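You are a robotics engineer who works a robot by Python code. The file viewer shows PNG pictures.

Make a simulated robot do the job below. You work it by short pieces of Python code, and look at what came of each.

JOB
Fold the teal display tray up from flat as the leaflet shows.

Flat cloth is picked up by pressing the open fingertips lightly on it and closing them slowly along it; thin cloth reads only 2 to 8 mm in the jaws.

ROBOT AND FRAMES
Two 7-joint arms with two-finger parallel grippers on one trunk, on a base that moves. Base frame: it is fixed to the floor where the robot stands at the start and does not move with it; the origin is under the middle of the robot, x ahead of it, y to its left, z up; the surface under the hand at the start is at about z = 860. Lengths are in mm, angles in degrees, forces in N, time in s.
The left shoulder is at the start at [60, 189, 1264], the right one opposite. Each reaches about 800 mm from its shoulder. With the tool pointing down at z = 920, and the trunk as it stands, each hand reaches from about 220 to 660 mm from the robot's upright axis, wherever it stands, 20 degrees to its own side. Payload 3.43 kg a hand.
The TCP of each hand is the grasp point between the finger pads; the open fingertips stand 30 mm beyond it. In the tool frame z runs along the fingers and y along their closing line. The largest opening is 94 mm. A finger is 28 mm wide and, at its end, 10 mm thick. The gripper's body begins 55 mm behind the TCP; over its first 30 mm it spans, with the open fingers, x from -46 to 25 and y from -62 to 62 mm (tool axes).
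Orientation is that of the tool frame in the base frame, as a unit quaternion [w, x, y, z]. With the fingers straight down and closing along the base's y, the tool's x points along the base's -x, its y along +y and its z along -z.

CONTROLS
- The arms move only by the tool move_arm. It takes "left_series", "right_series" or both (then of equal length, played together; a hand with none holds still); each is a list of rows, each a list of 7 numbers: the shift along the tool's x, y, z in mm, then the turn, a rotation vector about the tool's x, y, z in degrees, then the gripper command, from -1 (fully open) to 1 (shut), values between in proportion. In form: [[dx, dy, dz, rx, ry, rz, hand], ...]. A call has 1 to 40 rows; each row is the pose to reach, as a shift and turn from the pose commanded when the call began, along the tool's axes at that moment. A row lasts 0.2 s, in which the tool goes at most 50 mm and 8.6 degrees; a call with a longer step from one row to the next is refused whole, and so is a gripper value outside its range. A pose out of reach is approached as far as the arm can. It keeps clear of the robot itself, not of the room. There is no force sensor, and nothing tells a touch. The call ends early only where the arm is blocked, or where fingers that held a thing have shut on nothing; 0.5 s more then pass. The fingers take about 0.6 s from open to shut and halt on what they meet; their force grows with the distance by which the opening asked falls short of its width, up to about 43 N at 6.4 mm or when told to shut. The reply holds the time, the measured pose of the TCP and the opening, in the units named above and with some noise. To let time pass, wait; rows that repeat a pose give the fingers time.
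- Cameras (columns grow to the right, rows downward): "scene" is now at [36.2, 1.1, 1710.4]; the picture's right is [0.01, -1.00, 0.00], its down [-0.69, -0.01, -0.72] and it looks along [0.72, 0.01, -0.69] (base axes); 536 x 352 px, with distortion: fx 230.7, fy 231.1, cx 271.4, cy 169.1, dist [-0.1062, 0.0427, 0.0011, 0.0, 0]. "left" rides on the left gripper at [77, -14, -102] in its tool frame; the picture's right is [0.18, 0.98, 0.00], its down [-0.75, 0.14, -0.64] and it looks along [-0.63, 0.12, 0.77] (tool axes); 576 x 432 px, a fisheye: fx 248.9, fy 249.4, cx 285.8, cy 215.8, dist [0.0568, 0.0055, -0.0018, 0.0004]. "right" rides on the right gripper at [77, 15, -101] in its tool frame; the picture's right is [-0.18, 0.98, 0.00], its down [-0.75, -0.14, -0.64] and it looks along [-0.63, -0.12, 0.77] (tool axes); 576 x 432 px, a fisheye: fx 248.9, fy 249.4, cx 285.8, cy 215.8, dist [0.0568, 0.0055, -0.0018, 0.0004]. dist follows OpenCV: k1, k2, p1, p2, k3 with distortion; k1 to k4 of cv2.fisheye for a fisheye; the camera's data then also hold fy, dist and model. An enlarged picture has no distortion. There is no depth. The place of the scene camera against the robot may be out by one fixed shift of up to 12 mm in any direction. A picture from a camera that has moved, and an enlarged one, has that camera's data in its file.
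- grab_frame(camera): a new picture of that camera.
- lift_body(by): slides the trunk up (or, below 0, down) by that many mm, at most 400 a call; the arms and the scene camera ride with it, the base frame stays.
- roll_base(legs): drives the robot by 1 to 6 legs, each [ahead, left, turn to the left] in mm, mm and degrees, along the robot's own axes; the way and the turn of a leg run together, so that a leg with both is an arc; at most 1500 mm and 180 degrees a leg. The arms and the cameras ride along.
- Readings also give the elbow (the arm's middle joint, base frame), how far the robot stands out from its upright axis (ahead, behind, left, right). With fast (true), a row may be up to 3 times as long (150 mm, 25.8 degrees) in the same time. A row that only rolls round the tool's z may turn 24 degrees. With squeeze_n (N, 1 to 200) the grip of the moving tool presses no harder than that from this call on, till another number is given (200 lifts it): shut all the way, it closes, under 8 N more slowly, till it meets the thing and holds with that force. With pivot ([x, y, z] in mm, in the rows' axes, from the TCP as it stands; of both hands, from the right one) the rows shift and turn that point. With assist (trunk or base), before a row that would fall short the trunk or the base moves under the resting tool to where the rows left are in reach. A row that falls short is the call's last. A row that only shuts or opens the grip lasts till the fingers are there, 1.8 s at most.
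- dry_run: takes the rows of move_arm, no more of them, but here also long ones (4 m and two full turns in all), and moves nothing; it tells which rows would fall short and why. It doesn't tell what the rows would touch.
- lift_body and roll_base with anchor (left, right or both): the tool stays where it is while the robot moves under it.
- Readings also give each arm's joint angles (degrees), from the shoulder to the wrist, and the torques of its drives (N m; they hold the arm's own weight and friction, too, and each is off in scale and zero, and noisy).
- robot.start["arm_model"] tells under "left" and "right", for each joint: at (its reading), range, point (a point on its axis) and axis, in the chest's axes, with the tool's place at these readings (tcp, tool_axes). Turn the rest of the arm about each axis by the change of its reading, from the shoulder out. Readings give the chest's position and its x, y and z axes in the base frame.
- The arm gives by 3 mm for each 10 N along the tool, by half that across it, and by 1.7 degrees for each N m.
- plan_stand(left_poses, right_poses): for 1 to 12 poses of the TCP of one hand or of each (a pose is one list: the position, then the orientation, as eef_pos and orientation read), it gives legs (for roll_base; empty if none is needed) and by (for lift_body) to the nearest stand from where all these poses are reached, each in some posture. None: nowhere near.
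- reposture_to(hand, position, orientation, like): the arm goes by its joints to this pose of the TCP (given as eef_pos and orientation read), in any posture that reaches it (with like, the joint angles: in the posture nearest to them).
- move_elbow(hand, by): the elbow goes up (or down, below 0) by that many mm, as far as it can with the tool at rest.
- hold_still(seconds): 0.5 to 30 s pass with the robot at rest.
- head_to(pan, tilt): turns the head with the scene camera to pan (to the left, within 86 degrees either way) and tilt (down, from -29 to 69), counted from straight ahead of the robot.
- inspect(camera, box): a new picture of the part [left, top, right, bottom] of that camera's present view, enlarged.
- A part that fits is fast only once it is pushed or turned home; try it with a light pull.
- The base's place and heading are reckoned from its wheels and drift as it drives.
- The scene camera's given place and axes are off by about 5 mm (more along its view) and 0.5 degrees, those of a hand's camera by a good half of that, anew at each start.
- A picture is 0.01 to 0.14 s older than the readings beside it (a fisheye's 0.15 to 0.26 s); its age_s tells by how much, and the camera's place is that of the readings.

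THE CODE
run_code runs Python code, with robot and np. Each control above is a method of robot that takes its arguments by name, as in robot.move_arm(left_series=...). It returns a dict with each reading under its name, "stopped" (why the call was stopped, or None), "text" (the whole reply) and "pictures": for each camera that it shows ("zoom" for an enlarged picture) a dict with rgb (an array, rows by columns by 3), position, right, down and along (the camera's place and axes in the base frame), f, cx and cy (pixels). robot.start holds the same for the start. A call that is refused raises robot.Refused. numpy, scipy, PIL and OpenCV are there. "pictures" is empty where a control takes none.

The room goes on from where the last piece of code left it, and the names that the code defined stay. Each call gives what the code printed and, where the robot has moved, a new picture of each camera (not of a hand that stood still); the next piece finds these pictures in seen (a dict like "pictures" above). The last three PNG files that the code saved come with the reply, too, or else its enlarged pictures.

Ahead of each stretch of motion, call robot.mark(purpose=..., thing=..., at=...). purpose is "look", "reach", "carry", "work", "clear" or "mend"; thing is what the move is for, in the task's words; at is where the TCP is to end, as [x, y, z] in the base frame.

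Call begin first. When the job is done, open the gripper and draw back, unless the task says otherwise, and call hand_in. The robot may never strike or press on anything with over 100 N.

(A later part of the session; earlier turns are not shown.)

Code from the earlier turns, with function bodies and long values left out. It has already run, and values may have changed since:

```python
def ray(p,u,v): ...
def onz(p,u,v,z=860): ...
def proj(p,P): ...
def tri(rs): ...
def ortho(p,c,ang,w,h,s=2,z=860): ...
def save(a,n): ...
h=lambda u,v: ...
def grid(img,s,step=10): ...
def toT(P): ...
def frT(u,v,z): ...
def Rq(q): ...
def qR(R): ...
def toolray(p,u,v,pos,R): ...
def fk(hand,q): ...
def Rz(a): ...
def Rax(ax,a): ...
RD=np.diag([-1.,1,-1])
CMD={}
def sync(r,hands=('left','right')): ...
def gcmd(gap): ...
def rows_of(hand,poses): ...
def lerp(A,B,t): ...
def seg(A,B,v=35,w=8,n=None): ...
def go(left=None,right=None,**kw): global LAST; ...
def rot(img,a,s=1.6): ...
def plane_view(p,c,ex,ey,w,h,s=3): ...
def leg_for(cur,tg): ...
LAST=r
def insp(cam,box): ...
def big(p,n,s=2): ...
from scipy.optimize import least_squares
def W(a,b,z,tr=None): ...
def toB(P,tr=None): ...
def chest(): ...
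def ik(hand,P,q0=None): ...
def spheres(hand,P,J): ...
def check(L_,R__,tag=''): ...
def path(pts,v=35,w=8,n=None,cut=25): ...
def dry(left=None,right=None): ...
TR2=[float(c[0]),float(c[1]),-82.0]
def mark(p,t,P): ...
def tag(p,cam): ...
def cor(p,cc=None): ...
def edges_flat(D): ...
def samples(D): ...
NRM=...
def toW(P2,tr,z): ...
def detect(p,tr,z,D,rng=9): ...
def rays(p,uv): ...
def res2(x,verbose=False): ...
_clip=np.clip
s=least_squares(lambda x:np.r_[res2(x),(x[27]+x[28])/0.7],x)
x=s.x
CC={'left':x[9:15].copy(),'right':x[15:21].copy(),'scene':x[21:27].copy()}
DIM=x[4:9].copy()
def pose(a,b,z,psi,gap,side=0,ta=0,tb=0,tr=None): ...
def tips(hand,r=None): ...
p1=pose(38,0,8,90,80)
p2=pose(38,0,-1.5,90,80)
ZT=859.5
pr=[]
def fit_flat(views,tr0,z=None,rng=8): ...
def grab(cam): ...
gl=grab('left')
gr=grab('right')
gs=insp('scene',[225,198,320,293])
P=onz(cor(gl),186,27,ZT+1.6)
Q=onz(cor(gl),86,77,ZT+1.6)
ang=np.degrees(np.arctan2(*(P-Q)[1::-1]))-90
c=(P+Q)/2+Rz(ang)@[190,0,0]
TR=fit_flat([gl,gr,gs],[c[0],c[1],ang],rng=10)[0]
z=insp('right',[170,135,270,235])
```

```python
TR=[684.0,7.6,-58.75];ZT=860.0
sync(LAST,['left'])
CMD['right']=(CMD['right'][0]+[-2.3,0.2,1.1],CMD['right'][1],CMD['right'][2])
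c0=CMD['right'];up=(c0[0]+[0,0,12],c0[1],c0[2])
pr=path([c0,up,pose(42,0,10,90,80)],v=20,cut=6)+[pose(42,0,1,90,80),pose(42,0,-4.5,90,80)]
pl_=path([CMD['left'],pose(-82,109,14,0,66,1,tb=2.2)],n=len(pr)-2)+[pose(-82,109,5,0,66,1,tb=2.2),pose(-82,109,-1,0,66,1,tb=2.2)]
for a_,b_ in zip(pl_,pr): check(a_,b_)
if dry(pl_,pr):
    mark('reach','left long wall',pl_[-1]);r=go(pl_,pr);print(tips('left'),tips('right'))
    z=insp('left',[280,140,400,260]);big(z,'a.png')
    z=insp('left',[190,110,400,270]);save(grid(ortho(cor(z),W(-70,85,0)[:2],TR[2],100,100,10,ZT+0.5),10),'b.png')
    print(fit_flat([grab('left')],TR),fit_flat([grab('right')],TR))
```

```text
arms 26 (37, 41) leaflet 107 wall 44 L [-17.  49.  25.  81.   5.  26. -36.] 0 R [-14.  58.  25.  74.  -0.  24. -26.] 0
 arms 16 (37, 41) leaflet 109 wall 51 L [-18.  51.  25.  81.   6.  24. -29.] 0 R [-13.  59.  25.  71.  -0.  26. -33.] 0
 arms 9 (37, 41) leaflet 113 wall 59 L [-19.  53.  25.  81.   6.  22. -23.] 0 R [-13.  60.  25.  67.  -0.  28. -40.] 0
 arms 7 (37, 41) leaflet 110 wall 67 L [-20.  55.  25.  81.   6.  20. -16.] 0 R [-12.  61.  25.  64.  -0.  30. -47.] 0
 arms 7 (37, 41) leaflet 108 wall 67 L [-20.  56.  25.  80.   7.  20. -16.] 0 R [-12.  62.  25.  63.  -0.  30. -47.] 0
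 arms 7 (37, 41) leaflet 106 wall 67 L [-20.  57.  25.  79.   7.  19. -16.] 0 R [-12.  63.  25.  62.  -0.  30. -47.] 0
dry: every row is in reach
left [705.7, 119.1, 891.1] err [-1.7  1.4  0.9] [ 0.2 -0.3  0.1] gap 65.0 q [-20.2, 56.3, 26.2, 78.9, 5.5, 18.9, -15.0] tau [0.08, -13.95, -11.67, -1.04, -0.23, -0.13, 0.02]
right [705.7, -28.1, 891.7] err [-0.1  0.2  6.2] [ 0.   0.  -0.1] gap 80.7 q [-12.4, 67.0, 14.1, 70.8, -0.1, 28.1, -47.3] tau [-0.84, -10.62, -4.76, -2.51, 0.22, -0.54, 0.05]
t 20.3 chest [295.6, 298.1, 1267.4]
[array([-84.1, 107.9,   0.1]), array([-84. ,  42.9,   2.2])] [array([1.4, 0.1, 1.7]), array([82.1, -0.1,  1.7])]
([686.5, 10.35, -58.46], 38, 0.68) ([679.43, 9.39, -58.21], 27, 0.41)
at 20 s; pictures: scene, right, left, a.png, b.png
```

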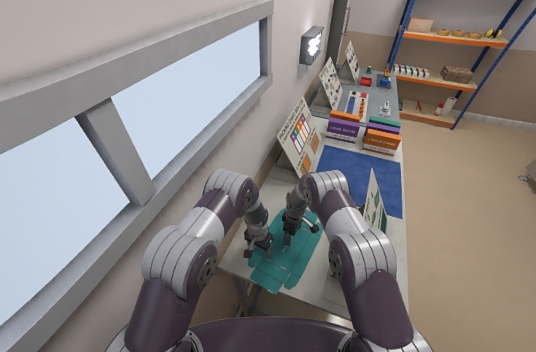

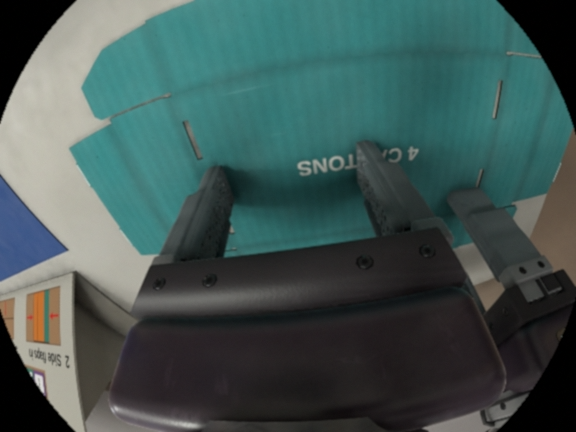

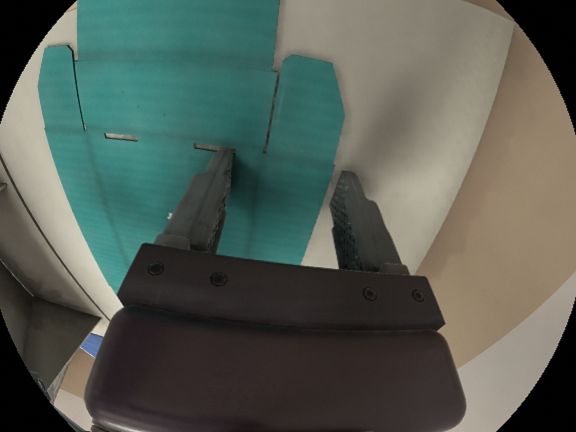

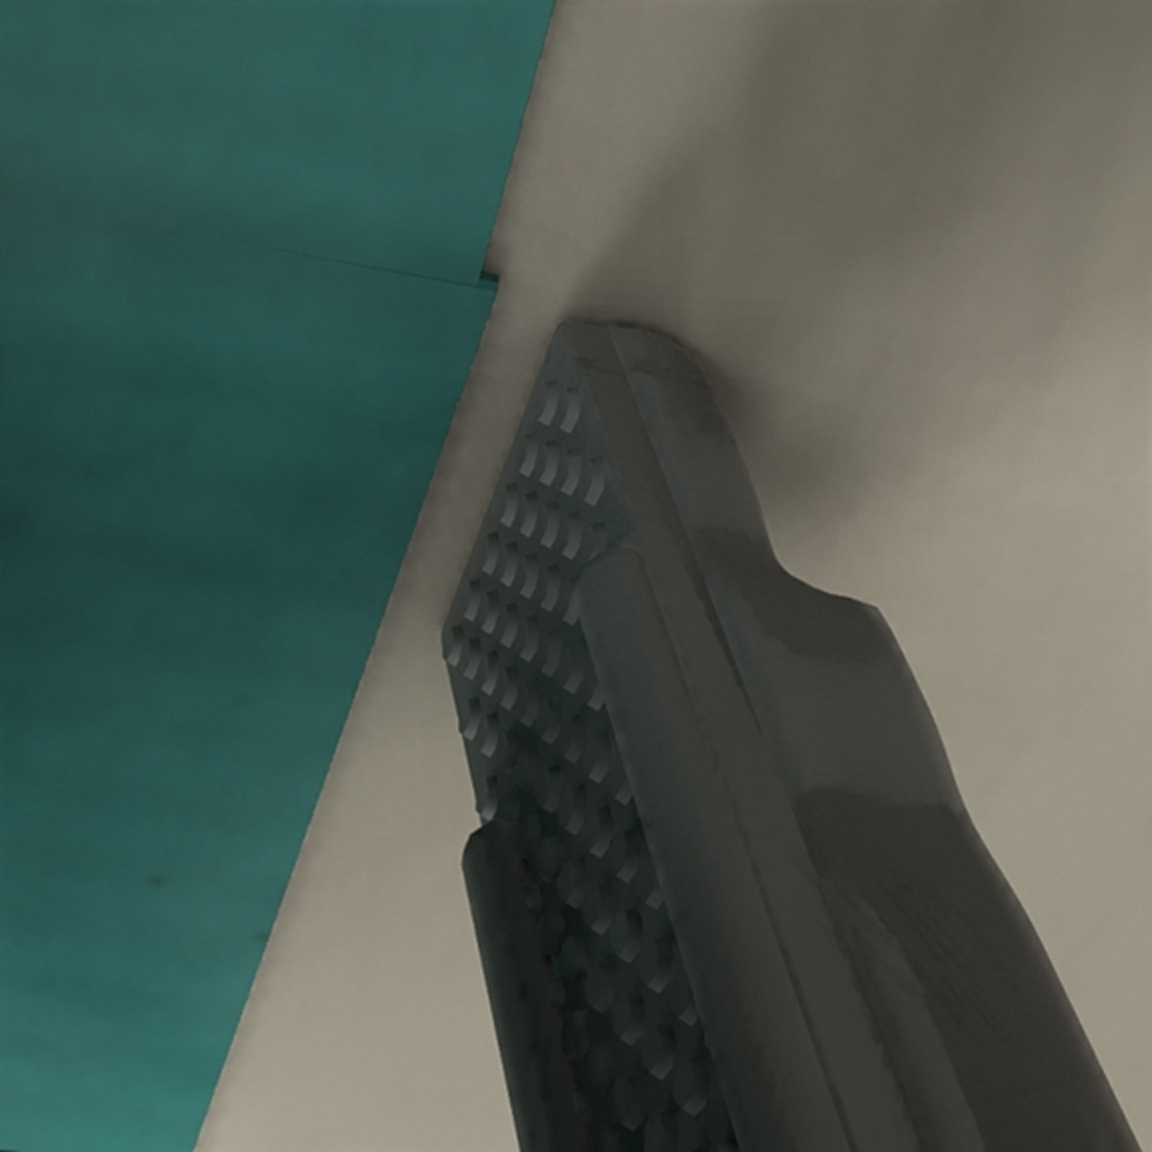

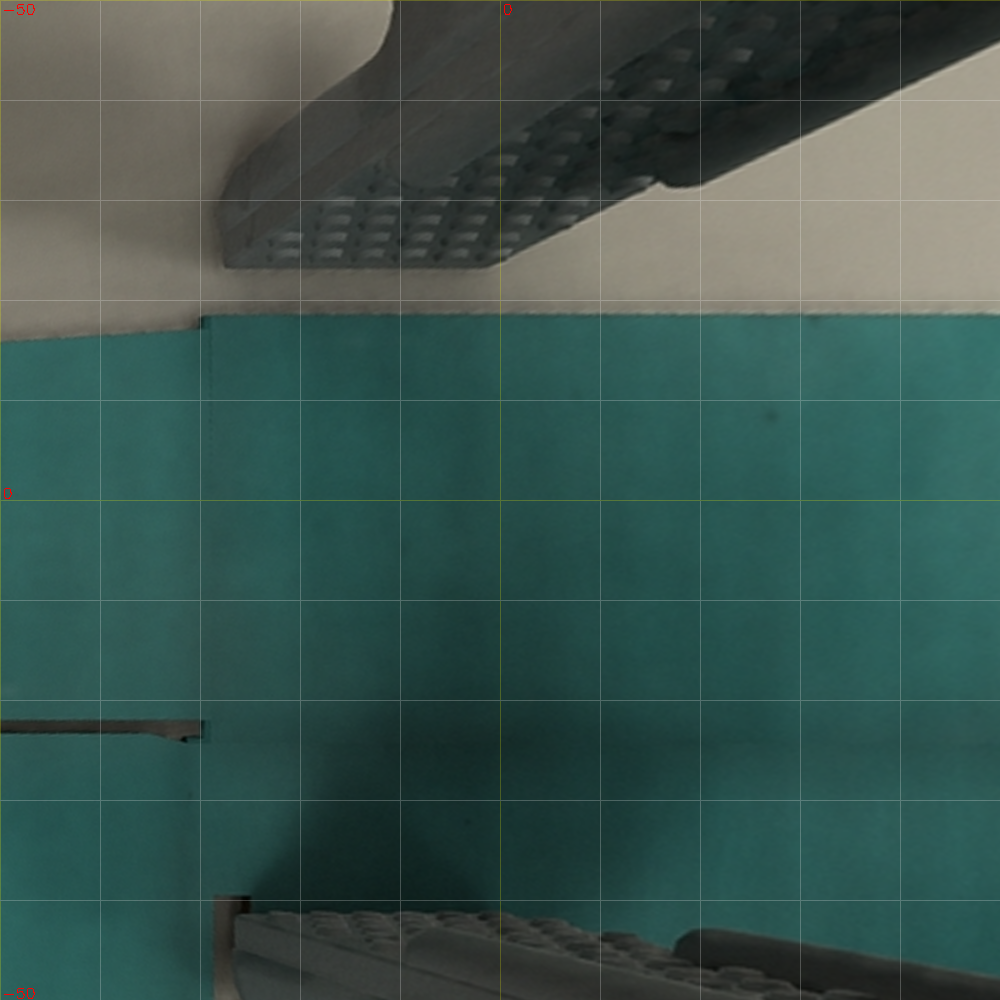

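```python
pl_=[pose(-81,107,-2.5,0,66,1,tb=2.8),pose(-81,101.8,-2.5,0,66,1,tb=2.8)]
mark('work','left long wall',pl_[-1]);r=go(pl_);print(tips('left'),tips('right'))
z=insp('left',[280,140,400,260]);big(z,'a.png',1.5)
z=insp('left',[190,110,400,270]);save(grid(ortho(cor(z),W(-70,85,0)[:2],TR[2],100,100,8,ZT+0.5),8),'b.png')
```

```text
left [702.3, 115.0, 890.7] err [0.2 1.7 1.6] [ 0.6 -0.7  0.3] gap 65.6 q [-20.9, 56.5, 26.0, 78.7, 5.8, 19.3, -14.4] tau [-2.31, -11.99, -10.46, -0.89, -0.01, 0.24, -0.02]
right [705.9, -28.0, 891.7] err [0.1 0.3 6.2] [-0.   0.1 -0.1] gap 80.7 q [-12.4, 67.1, 14.0, 70.7, -0.2, 28.3, -47.2] tau [-1.22, -10.72, -4.76, -2.87, 0.34, -0.84, 0.02]
t 21.0 chest [296.8, 296.8, 1267.2]
[array([-82.6, 103.1,  -0.4]), array([-82.2,  37.6,   1.8])] [array([1.4, 0.3, 1.7]), array([82.1,  0.1,  1.7])]
at 21 s; pictures: scene, left, a.png, b.png
```

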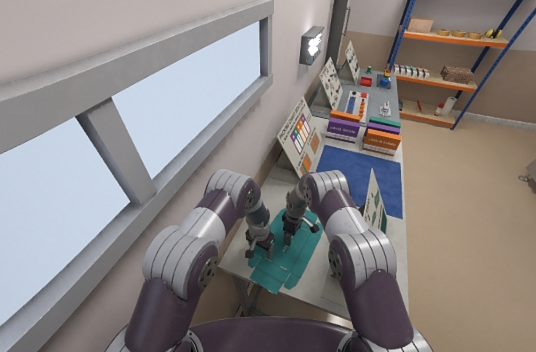

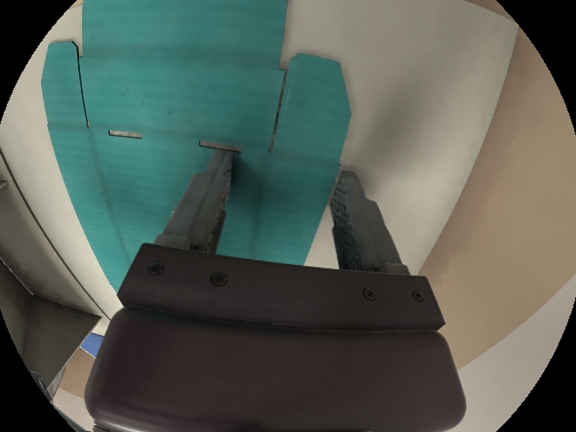

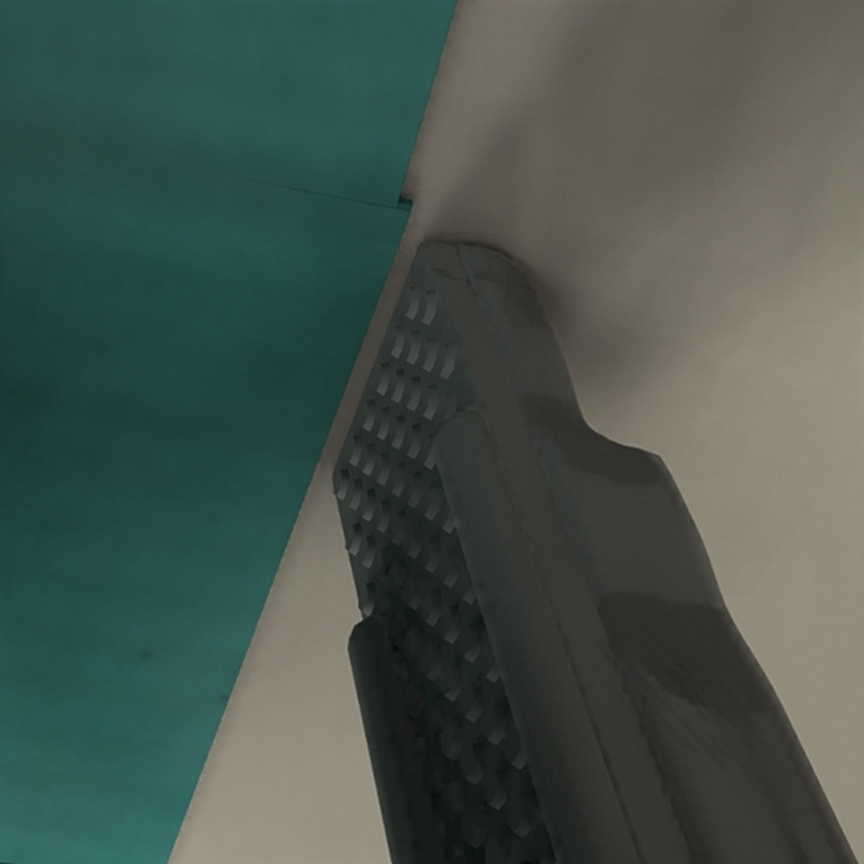

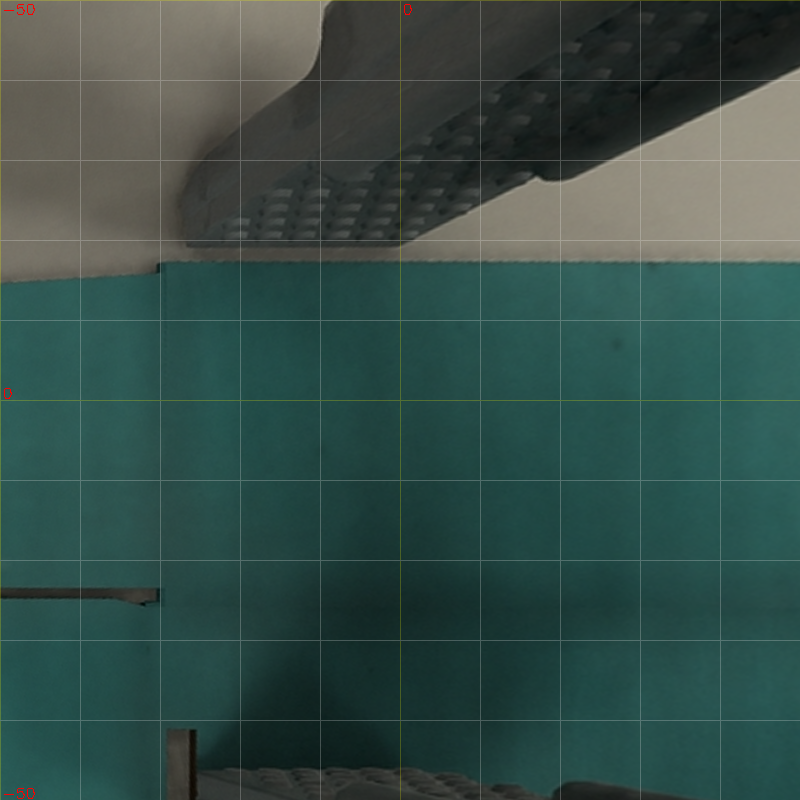

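```python
pl_=[pose(-81,98.5,-2.2,0,66,1,tb=3.2)]
r=go(pl_);print(tips('left'),tips('right'))
z=insp('left',[280,140,400,260]);big(z,'a.png',1.5)
z=insp('left',[190,110,400,270]);save(grid(ortho(cor(z),W(-70,85,0)[:2],TR[2],100,100,8,ZT+0.5),8),'b.png')
print(fit_flat([grab('right')],TR))
```

```text
left [701.5, 115.5, 891.9] err [2.  3.8 2.3] [ 0.4 -0.8  0.4] gap 65.8 q [-21.0, 56.2, 26.2, 78.9, 7.2, 19.1, -15.5] tau [-3.93, -12.94, -9.99, -0.42, 0.26, 0.64, -0.05]
right [706.3, -28.3, 892.7] err [0.5 0.  7.2] [ 0.  0. -0.] gap 80.7 q [-12.3, 67.1, 14.0, 70.7, -0.2, 28.2, -47.3] tau [-1.51, -10.31, -4.42, -2.23, 0.47, -0.61, 0.08]
t 21.5 chest [296.8, 297.9, 1267.9]
[array([-83.4, 102.6,   0.6]), array([-82.9,  36.9,   3.2])] [array([1.9, 0.5, 2.7]), array([82.6,  0.4,  2.7])]
([680.55, 9.61, -58.03], 27, 0.38)
at 22 s; pictures: scene, a.png, b.png
```

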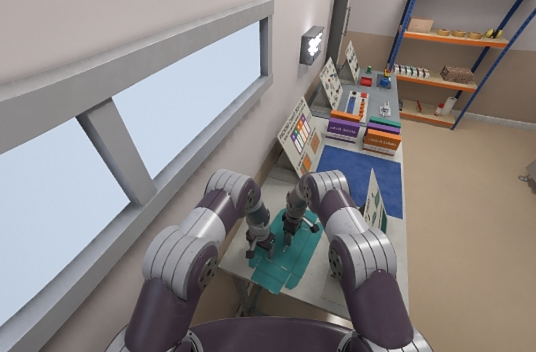

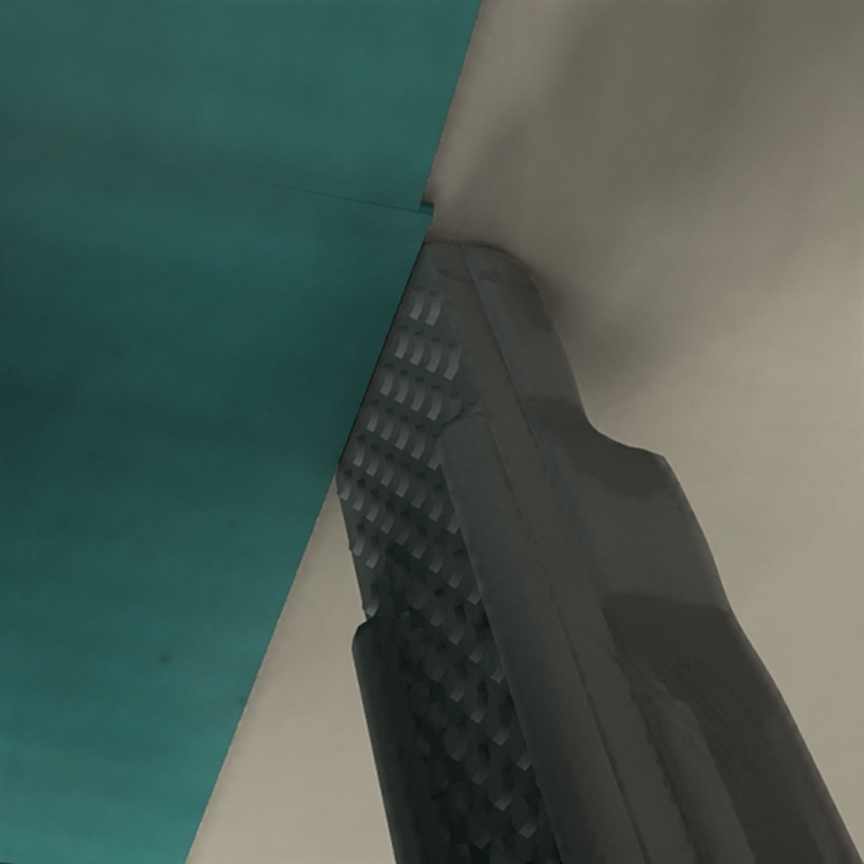

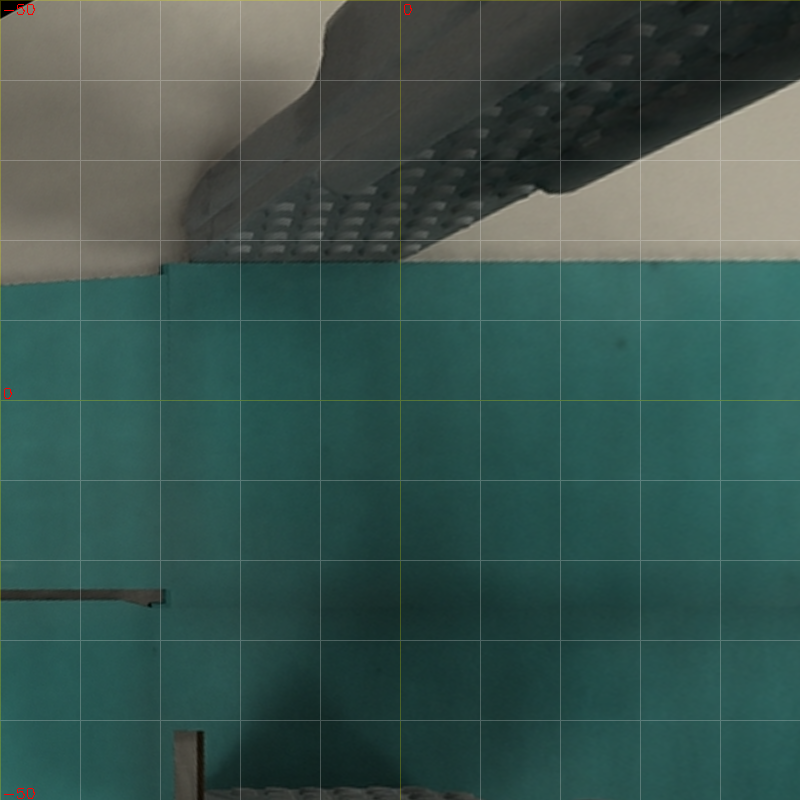

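```python
def arc(hb,R,phi,sg=1,z0=-0.7): return sg*(hb+R*np.cos(np.radians(phi))),z0+R*np.sin(np.radians(phi))
pl_=[pose(-81,*arc(59.3,R,ph),0,66,1,tb=3.2) for ph,R in [(4,38.8),(12,38.8),(22,38.8),(33,38.8),(44,38.8),(55,38.8)]]
mark('work','left long wall',pl_[-1]);r=go(pl_);print(tips('left'),tips('right'))
z=insp('left',[270,140,390,260]);big(z,'a.png',1.5)
```

```text
left [686.5, 104.6, 924.3] err [1.5 1.7 1.4] [ 0.2 -0.   0.3] gap 65.2 q [-23.1, 50.5, 26.3, 82.8, 8.5, 20.9, -14.6] tau [-0.08, -13.43, -12.28, -1.52, -0.15, -0.13, 0.01]
right [706.5, -28.5, 892.6] err [ 0.7 -0.2  7.1] [ 0.  -0.1 -0. ] gap 80.9 q [-12.3, 67.0, 14.1, 70.8, 0.0, 28.1, -47.6] tau [0.14, -9.95, -3.92, -1.58, 0.16, -0.3, 0.09]
t 23.9 chest [297.5, 295.9, 1267.0]
[array([-81.8,  83.4,  32.6]), array([-81.5,  18.3,  36.1])] [array([2.1, 0.6, 2.6]), array([83. ,  0.5,  2.6])]
at 24 s; pictures: scene, left, a.png
```

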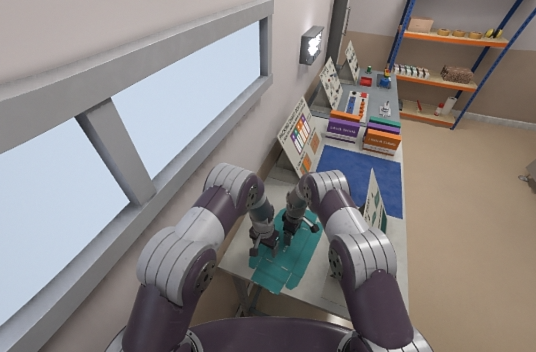

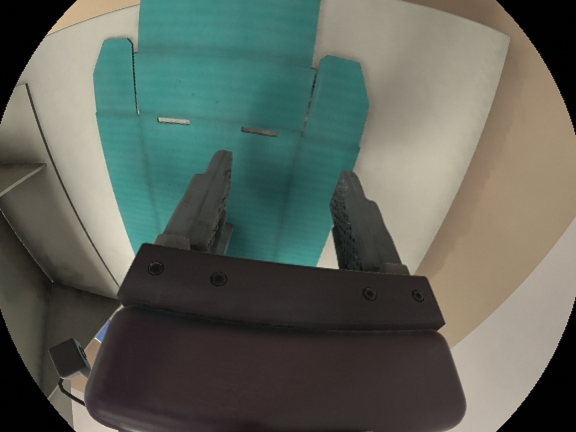

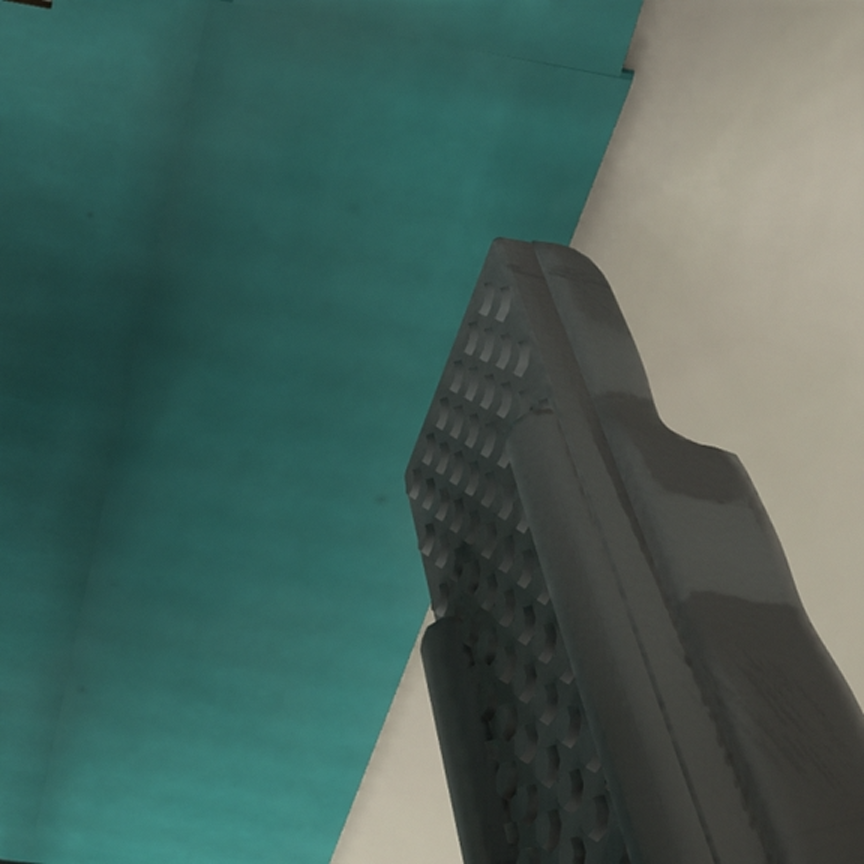

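```python
gl=tag(seen['left'],'left');gr=grab('right');gs=insp('scene',[235,205,325,295])
for v in (gl,gr,gs): print(fit_flat([v],TR))
z=insp('left',[130,30,400,270]);save(grid(ortho(cor(z),W(-80,30,0)[:2],TR[2],180,180,6,ZT+1.6),6),'a.png')
z2=insp('right',[465,150,565,250]);big(z2,'b.png',1.5)
z3=insp('left',[285,50,385,160]);big(z3,'c.png',1.8)
```

```text
([683.15, 7.37, -57.12], 45, 0.49)
([680.83, 9.01, -57.37], 26, 0.47)
([683.28, 7.43, -57.33], 49, 0.07)
at 24 s; pictures: a.png, b.png, c.png
```

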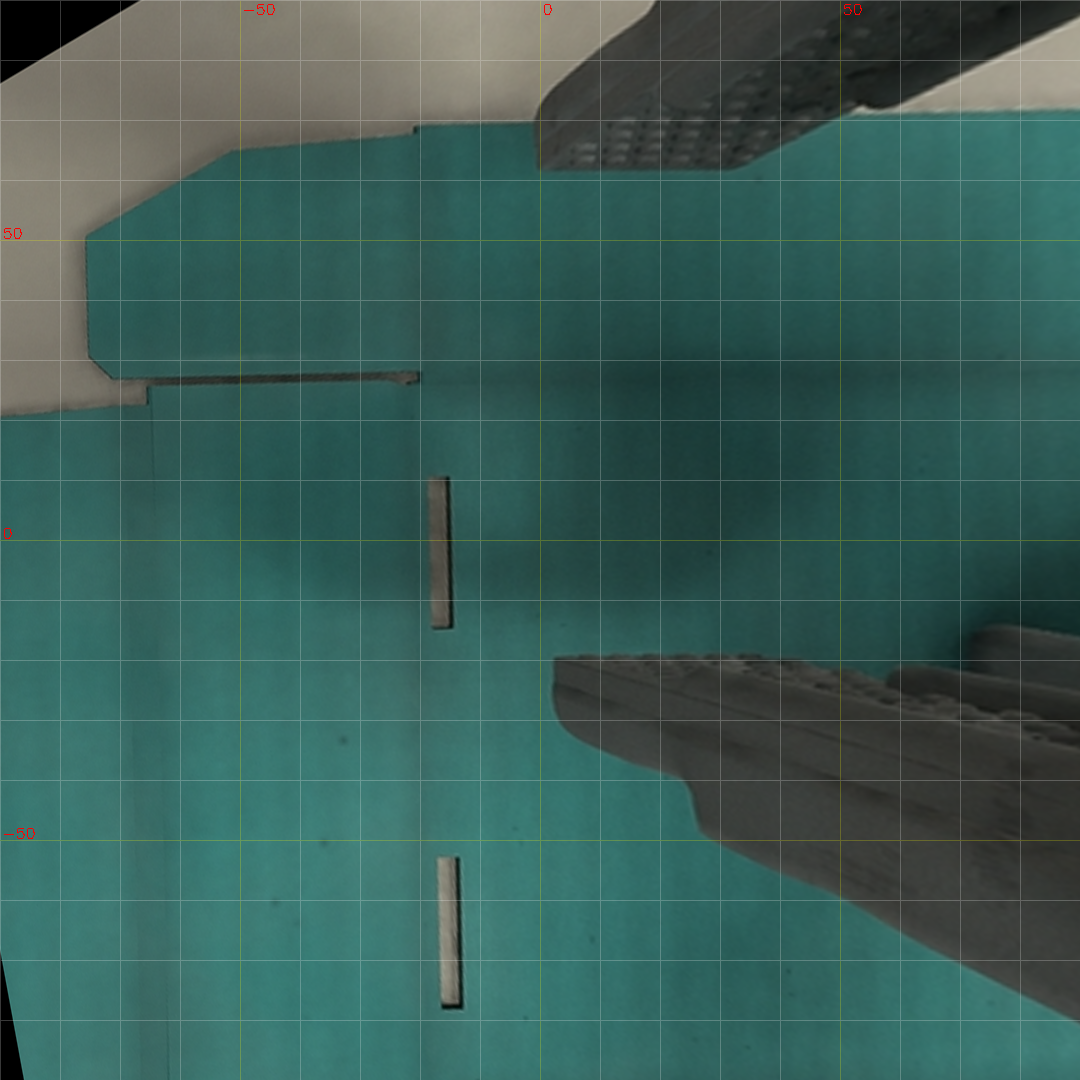

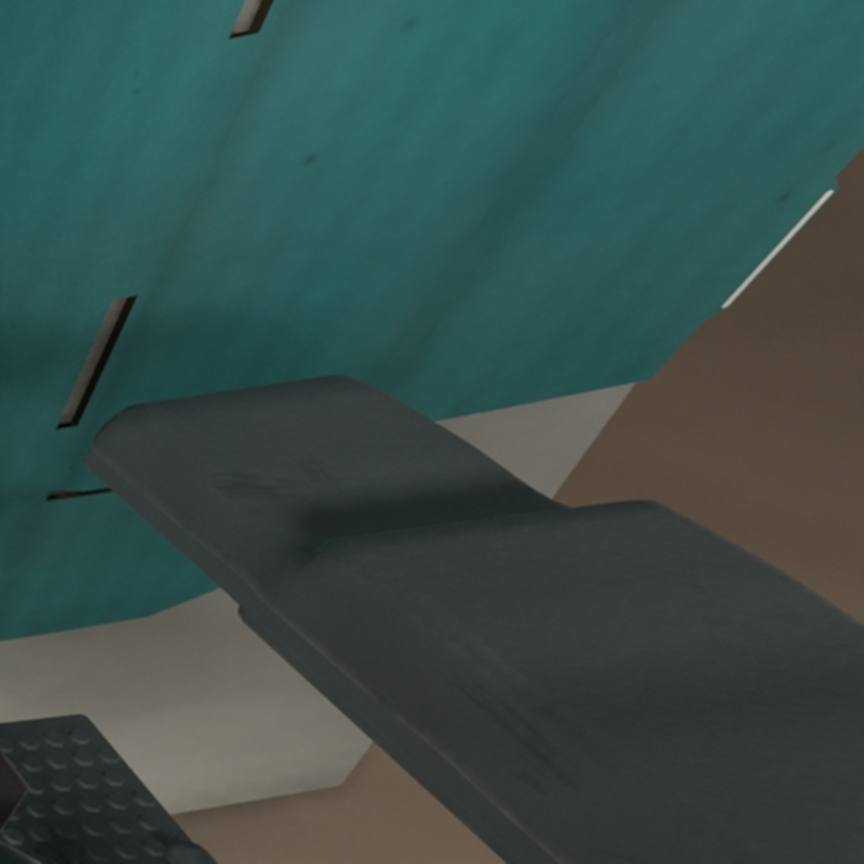

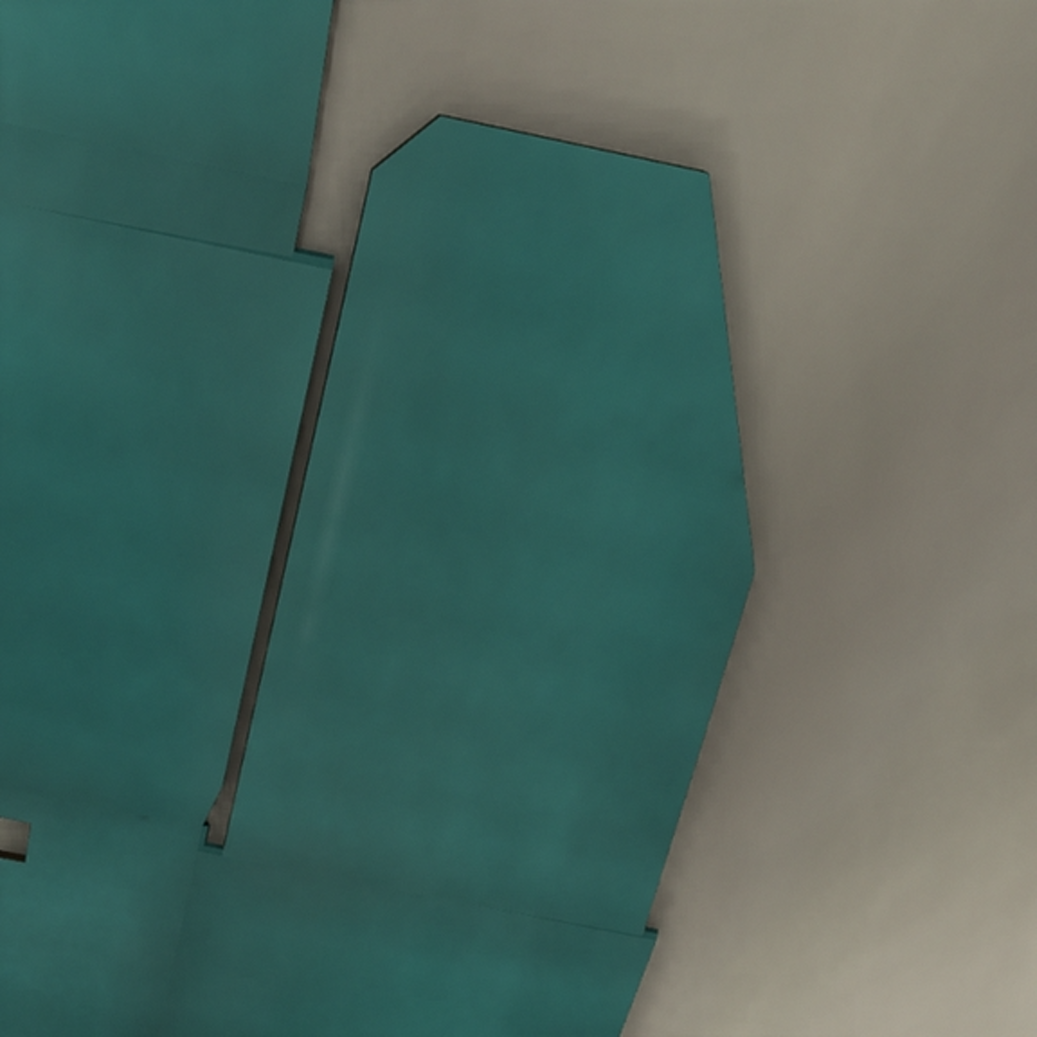

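```python
TR=[683.2,7.4,-57.2]
c0=CMD['right'];pr=[(c0[0]+[0,0,-3],c0[1],c0[2]),(c0[0]+[0,0,-6],c0[1],c0[2])]
P_=lambda b,z:pose(-81,b,z,0,94,1,tb=2.7)
pl_=[P_(100,22),P_(107,9),P_(107,0),P_(106,-5),P_(101,-5),P_(97.5,-4.5)]
mark('mend','left long wall',pl_[-1]);r=go(pl_,pr);print(tips('left'),tips('right'))
z=insp('left',[300,145,420,265]);big(z,'a.png',1.5)
z=insp('left',[190,110,420,270]);save(grid(ortho(cor(z),W(-70,85,0)[:2],TR[2],100,100,8,ZT+0.5),8),'b.png')
```

```text
left [685.5, 107.3, 891.7] err [2.5 3.7 4. ] [ 0.9 -1.4  0.1] gap 94.0 q [-23.8, 56.1, 26.4, 79.5, 3.6, 18.1, -8.1] tau [-6.6, -10.2, -9.53, -1.11, 0.53, -0.28, 0.07]
right [706.5, -28.4, 892.5] err [ 0.7 -0.1 13. ] [ 0.  0. -0.] gap 80.9 q [-12.2, 67.6, 13.8, 70.1, 0.0, 28.5, -47.7] tau [-1.72, -5.65, -1.87, -0.48, 0.59, -0.91, 0.08]
t 25.3 chest [295.0, 299.2, 1267.0]
[array([-82.8, 102.5,   0.9]), array([-82.6,   8.5,   2.5])] [array([2.3, 1.3, 2.5]), array([83.1, -0.9,  2.5])]
at 25 s; pictures: scene, left, a.png, b.png
```

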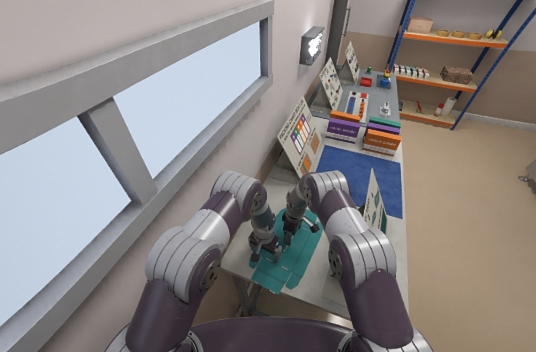

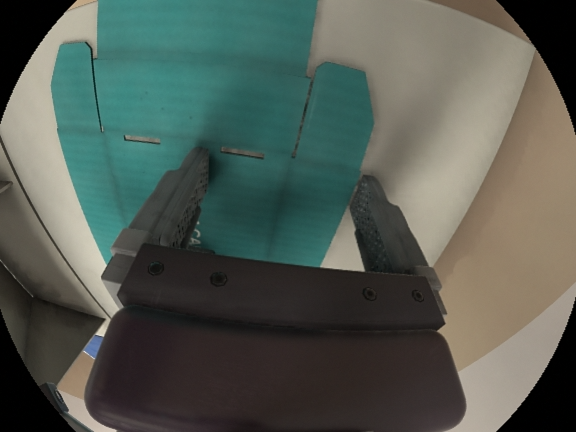

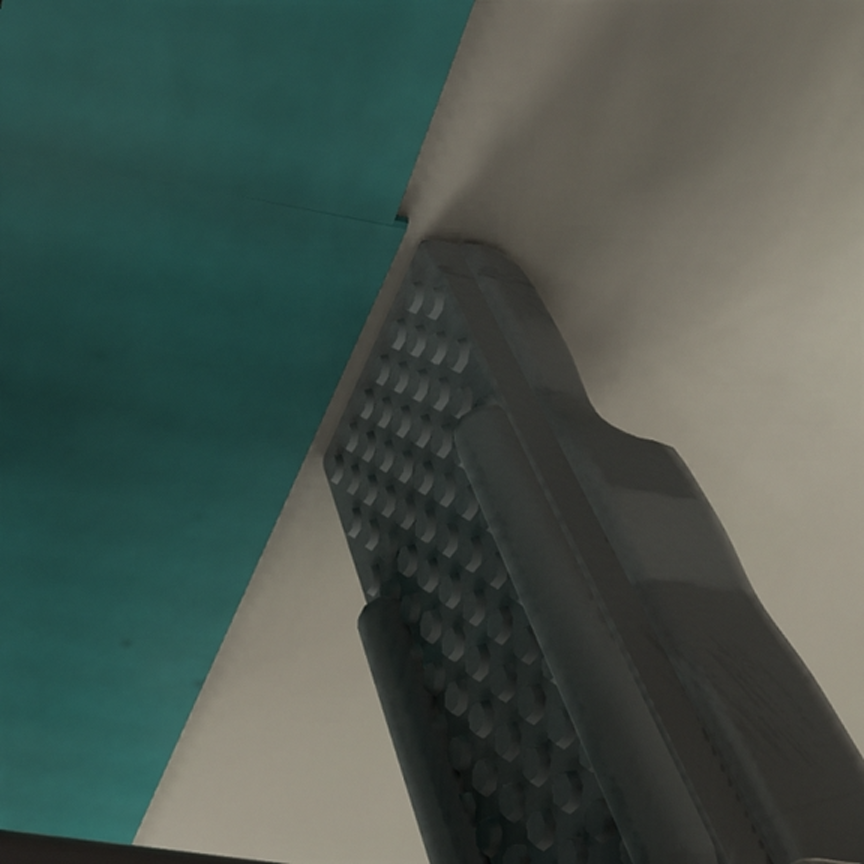

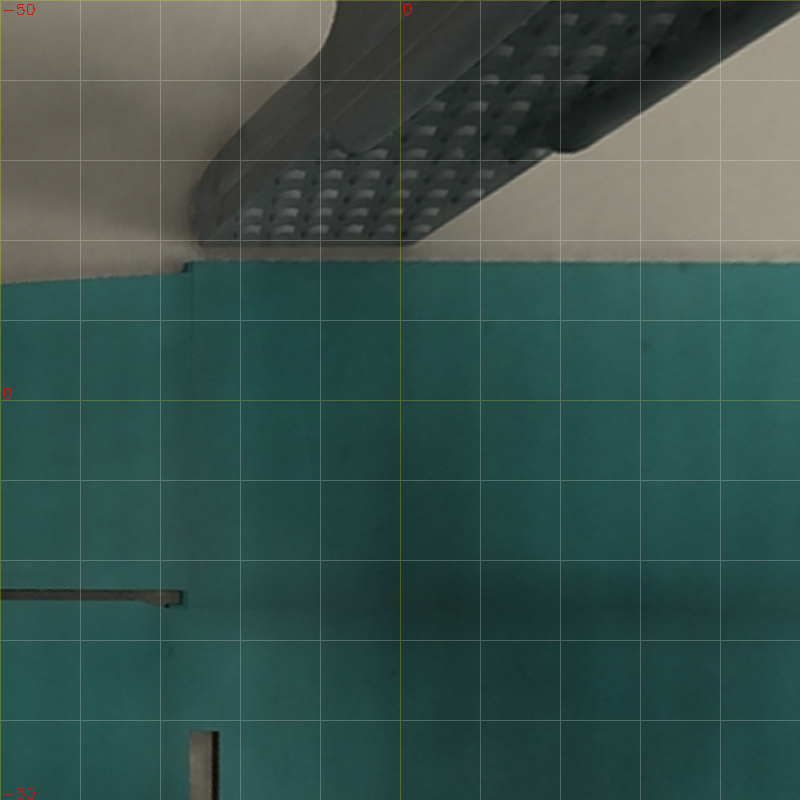

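```python
pl_=[P_(96,-2.5),P_(95.5,6.5),P_(90,17.5),P_(79.5,26.5)]
mark('work','left long wall',pl_[-1]);r=go(pl_);print(tips('left'),tips('right'))
save(r['pictures']['left']['rgb'],'b.png')
z=insp('left',[280,135,420,275]);big(z,'a.png',1.5)
```

```text
left [669.3, 97.7, 920.2] err [1.4 3.8 1.5] [ 0.5 -1.2  0.6] gap 94.0 q [-26.3, 50.8, 26.4, 83.3, 4.2, 19.3, -5.7] tau [-3.93, -11.89, -10.47, -1.45, 0.13, -0.29, -0.11]
right [706.4, -29.7, 890.9] err [ 0.6 -1.4 11.4] [-0.   0.1  0.7] gap 80.7 q [-12.2, 67.6, 13.8, 70.1, -0.1, 28.6, -48.2] tau [-1.62, -5.45, -1.39, -0.11, 0.97, -0.89, 0.36]
t 26.6 chest [294.4, 298.1, 1266.8]
[array([-83.8,  83.5,  29. ]), array([-82.8, -10.5,  31.4])] [array([ 3.4, -0. ,  0.9]), array([84.1, -1.3,  0.9])]
Traceback (most recent call last):
  File "code32", line 4, in <module>
    save(r['pictures']['left']['rgb'],'b.png')
         ~~~~~~~~~~~~~^^^^^^^^
KeyError: 'left'
at 27 s; pictures: scene, left
```

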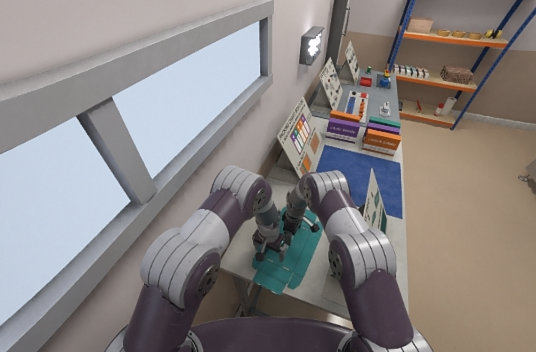

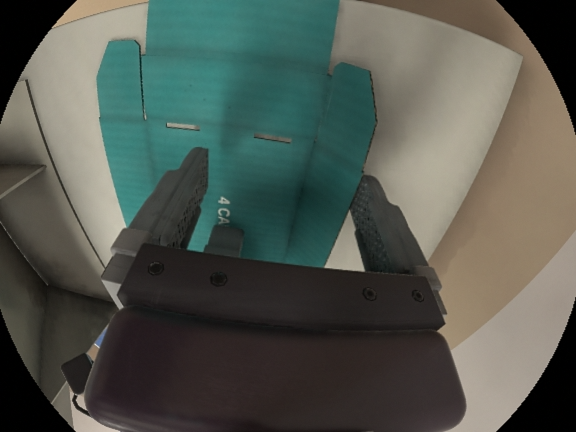

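```python
z=insp('left',[300,150,400,250]);big(z,'a.png',1.5)
gl=grab('left');gr=grab('right');gs=insp('scene',[235,205,325,295])
print(fit_flat([gr],TR),fit_flat([gl],TR))
save(grid(ortho(cor(gl),W(-60,0,0)[:2],TR[2],220,260,4,ZT+1.6),4),'b.png')
```

```text
([679.77, 6.94, -55.69], 24, 0.36) ([680.45, 5.25, -55.82], 24, 0.29)
at 27 s; pictures: a.png, b.png
```

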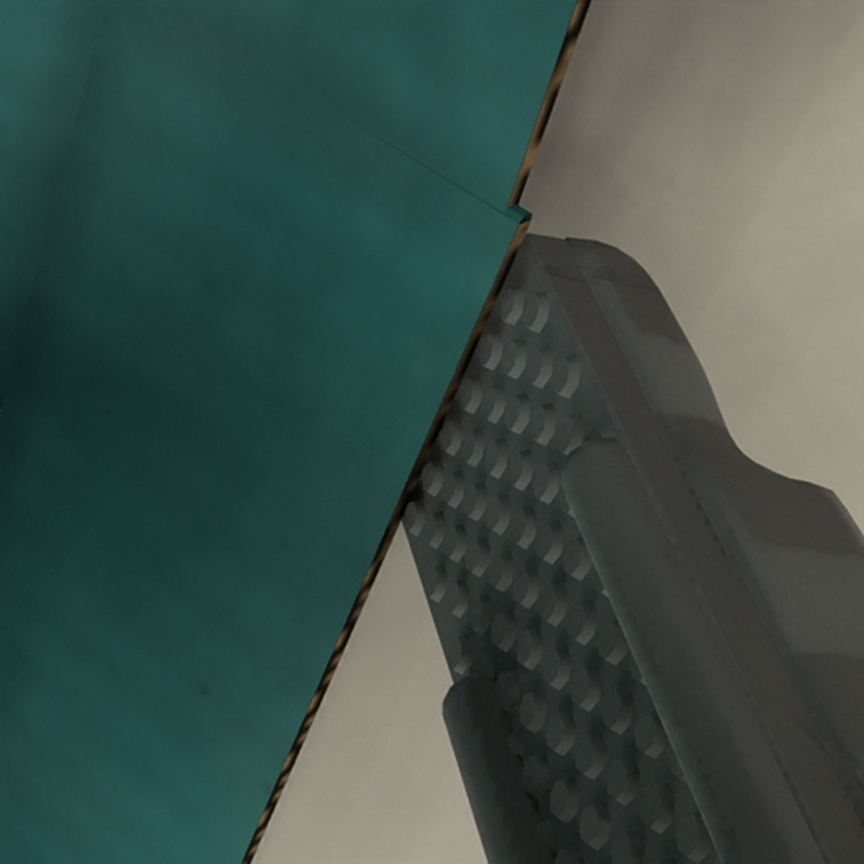

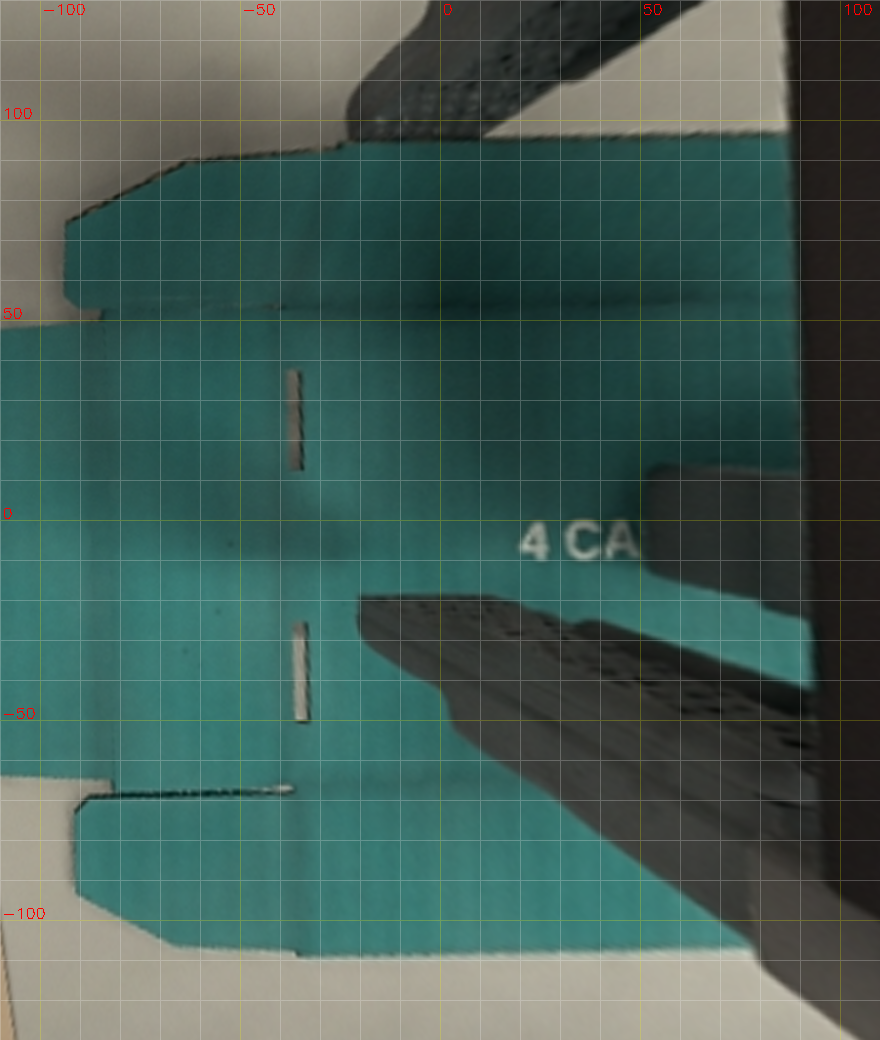

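```python
Q_=lambda b,z,g=94,t=2.7:pose(-81,b,z,0,g,1,tb=t)
pl_=[Q_(69,34.5),Q_(56,35),Q_(43,30),Q_(35,26),Q_(35,26),Q_(55,25,80,1),Q_(78,24,60,0)]
for p in pl_: check(p,CMD['right'])
if dry(pl_):
    mark('work','left long wall',pl_[-1]);r=go(pl_);print(tips('left'),tips('right'),r['left_elbow'],r['right_elbow'])
    z=insp('left',[200,50,420,270]);big(z,'a.png',1.5)
```

```text
arms 20 (32, 28) leaflet 100 wall 75 L [-27.  51.  25.  84.   8.  21.  -9.] 0 R [-12.  65.  25.  59.   0.  31. -48.] 0
 arms 14 (32, 28) leaflet 100 wall 75 L [-29.  51.  25.  84.   8.  21.  -7.] 0 R [-12.  65.  25.  59.   0.  31. -48.] 0
 arms 10 (32, 28) leaflet 100 wall 75 L [-31.  52.  25.  83.   8.  20.  -5.] 0 R [-12.  65.  25.  59.   0.  31. -48.] 0
 arms 9 (32, 28) leaflet 100 wall 75 L [-32.  52.  25.  83.   8.  20.  -4.] 0 R [-12.  65.  25.  59.   0.  31. -48.] 0
 arms 9 (32, 28) leaflet 100 wall 75 L [-32.  52.  25.  83.   8.  20.  -4.] 0 R [-12.  65.  25.  59.   0.  31. -48.] 0
 arms 16 (32, 28) leaflet 100 wall 75 L [-29.  53.  25.  83.   3.  20.  -2.] 0 R [-12.  65.  25.  59.   0.  31. -48.] 0
 arms 17 (37, 46) leaflet 100 wall 75 L [-25.  53.  25.  82.   0.  20.  -3.] 0 R [-12.  65.  25.  59.   0.  31. -48.] 0
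dry: every row is in reach
left [680.3, 103.0, 915.9] err [0.6 1.5 1.9] [0.  0.  0.2] gap 60.4 q [-25.3, 51.9, 26.3, 82.3, 0.1, 19.5, -3.1] tau [0.19, -13.74, -12.17, -1.32, -0.18, -0.06, 0.01]
right [706.4, -29.7, 890.9] err [ 0.6 -1.4 11.4] [0.  0.  0.5] gap 80.7 q [-12.3, 67.5, 13.8, 70.2, -0.1, 28.5, -48.2] tau [-0.9, -5.27, -1.44, -0.38, 0.74, -0.81, 0.31]
t 29.0 chest [295.9, 297.7, 1267.2]
[array([-82. ,  79.5,  25.9]), array([-81.8,  19.1,  25.9])] [array([3.4, 0.1, 0.9]), array([84.1, -1.3,  0.9])] [611.5, 202.7, 1362.4] [555.6, 16.8, 1318.5]
at 29 s; pictures: scene, left, a.png
```

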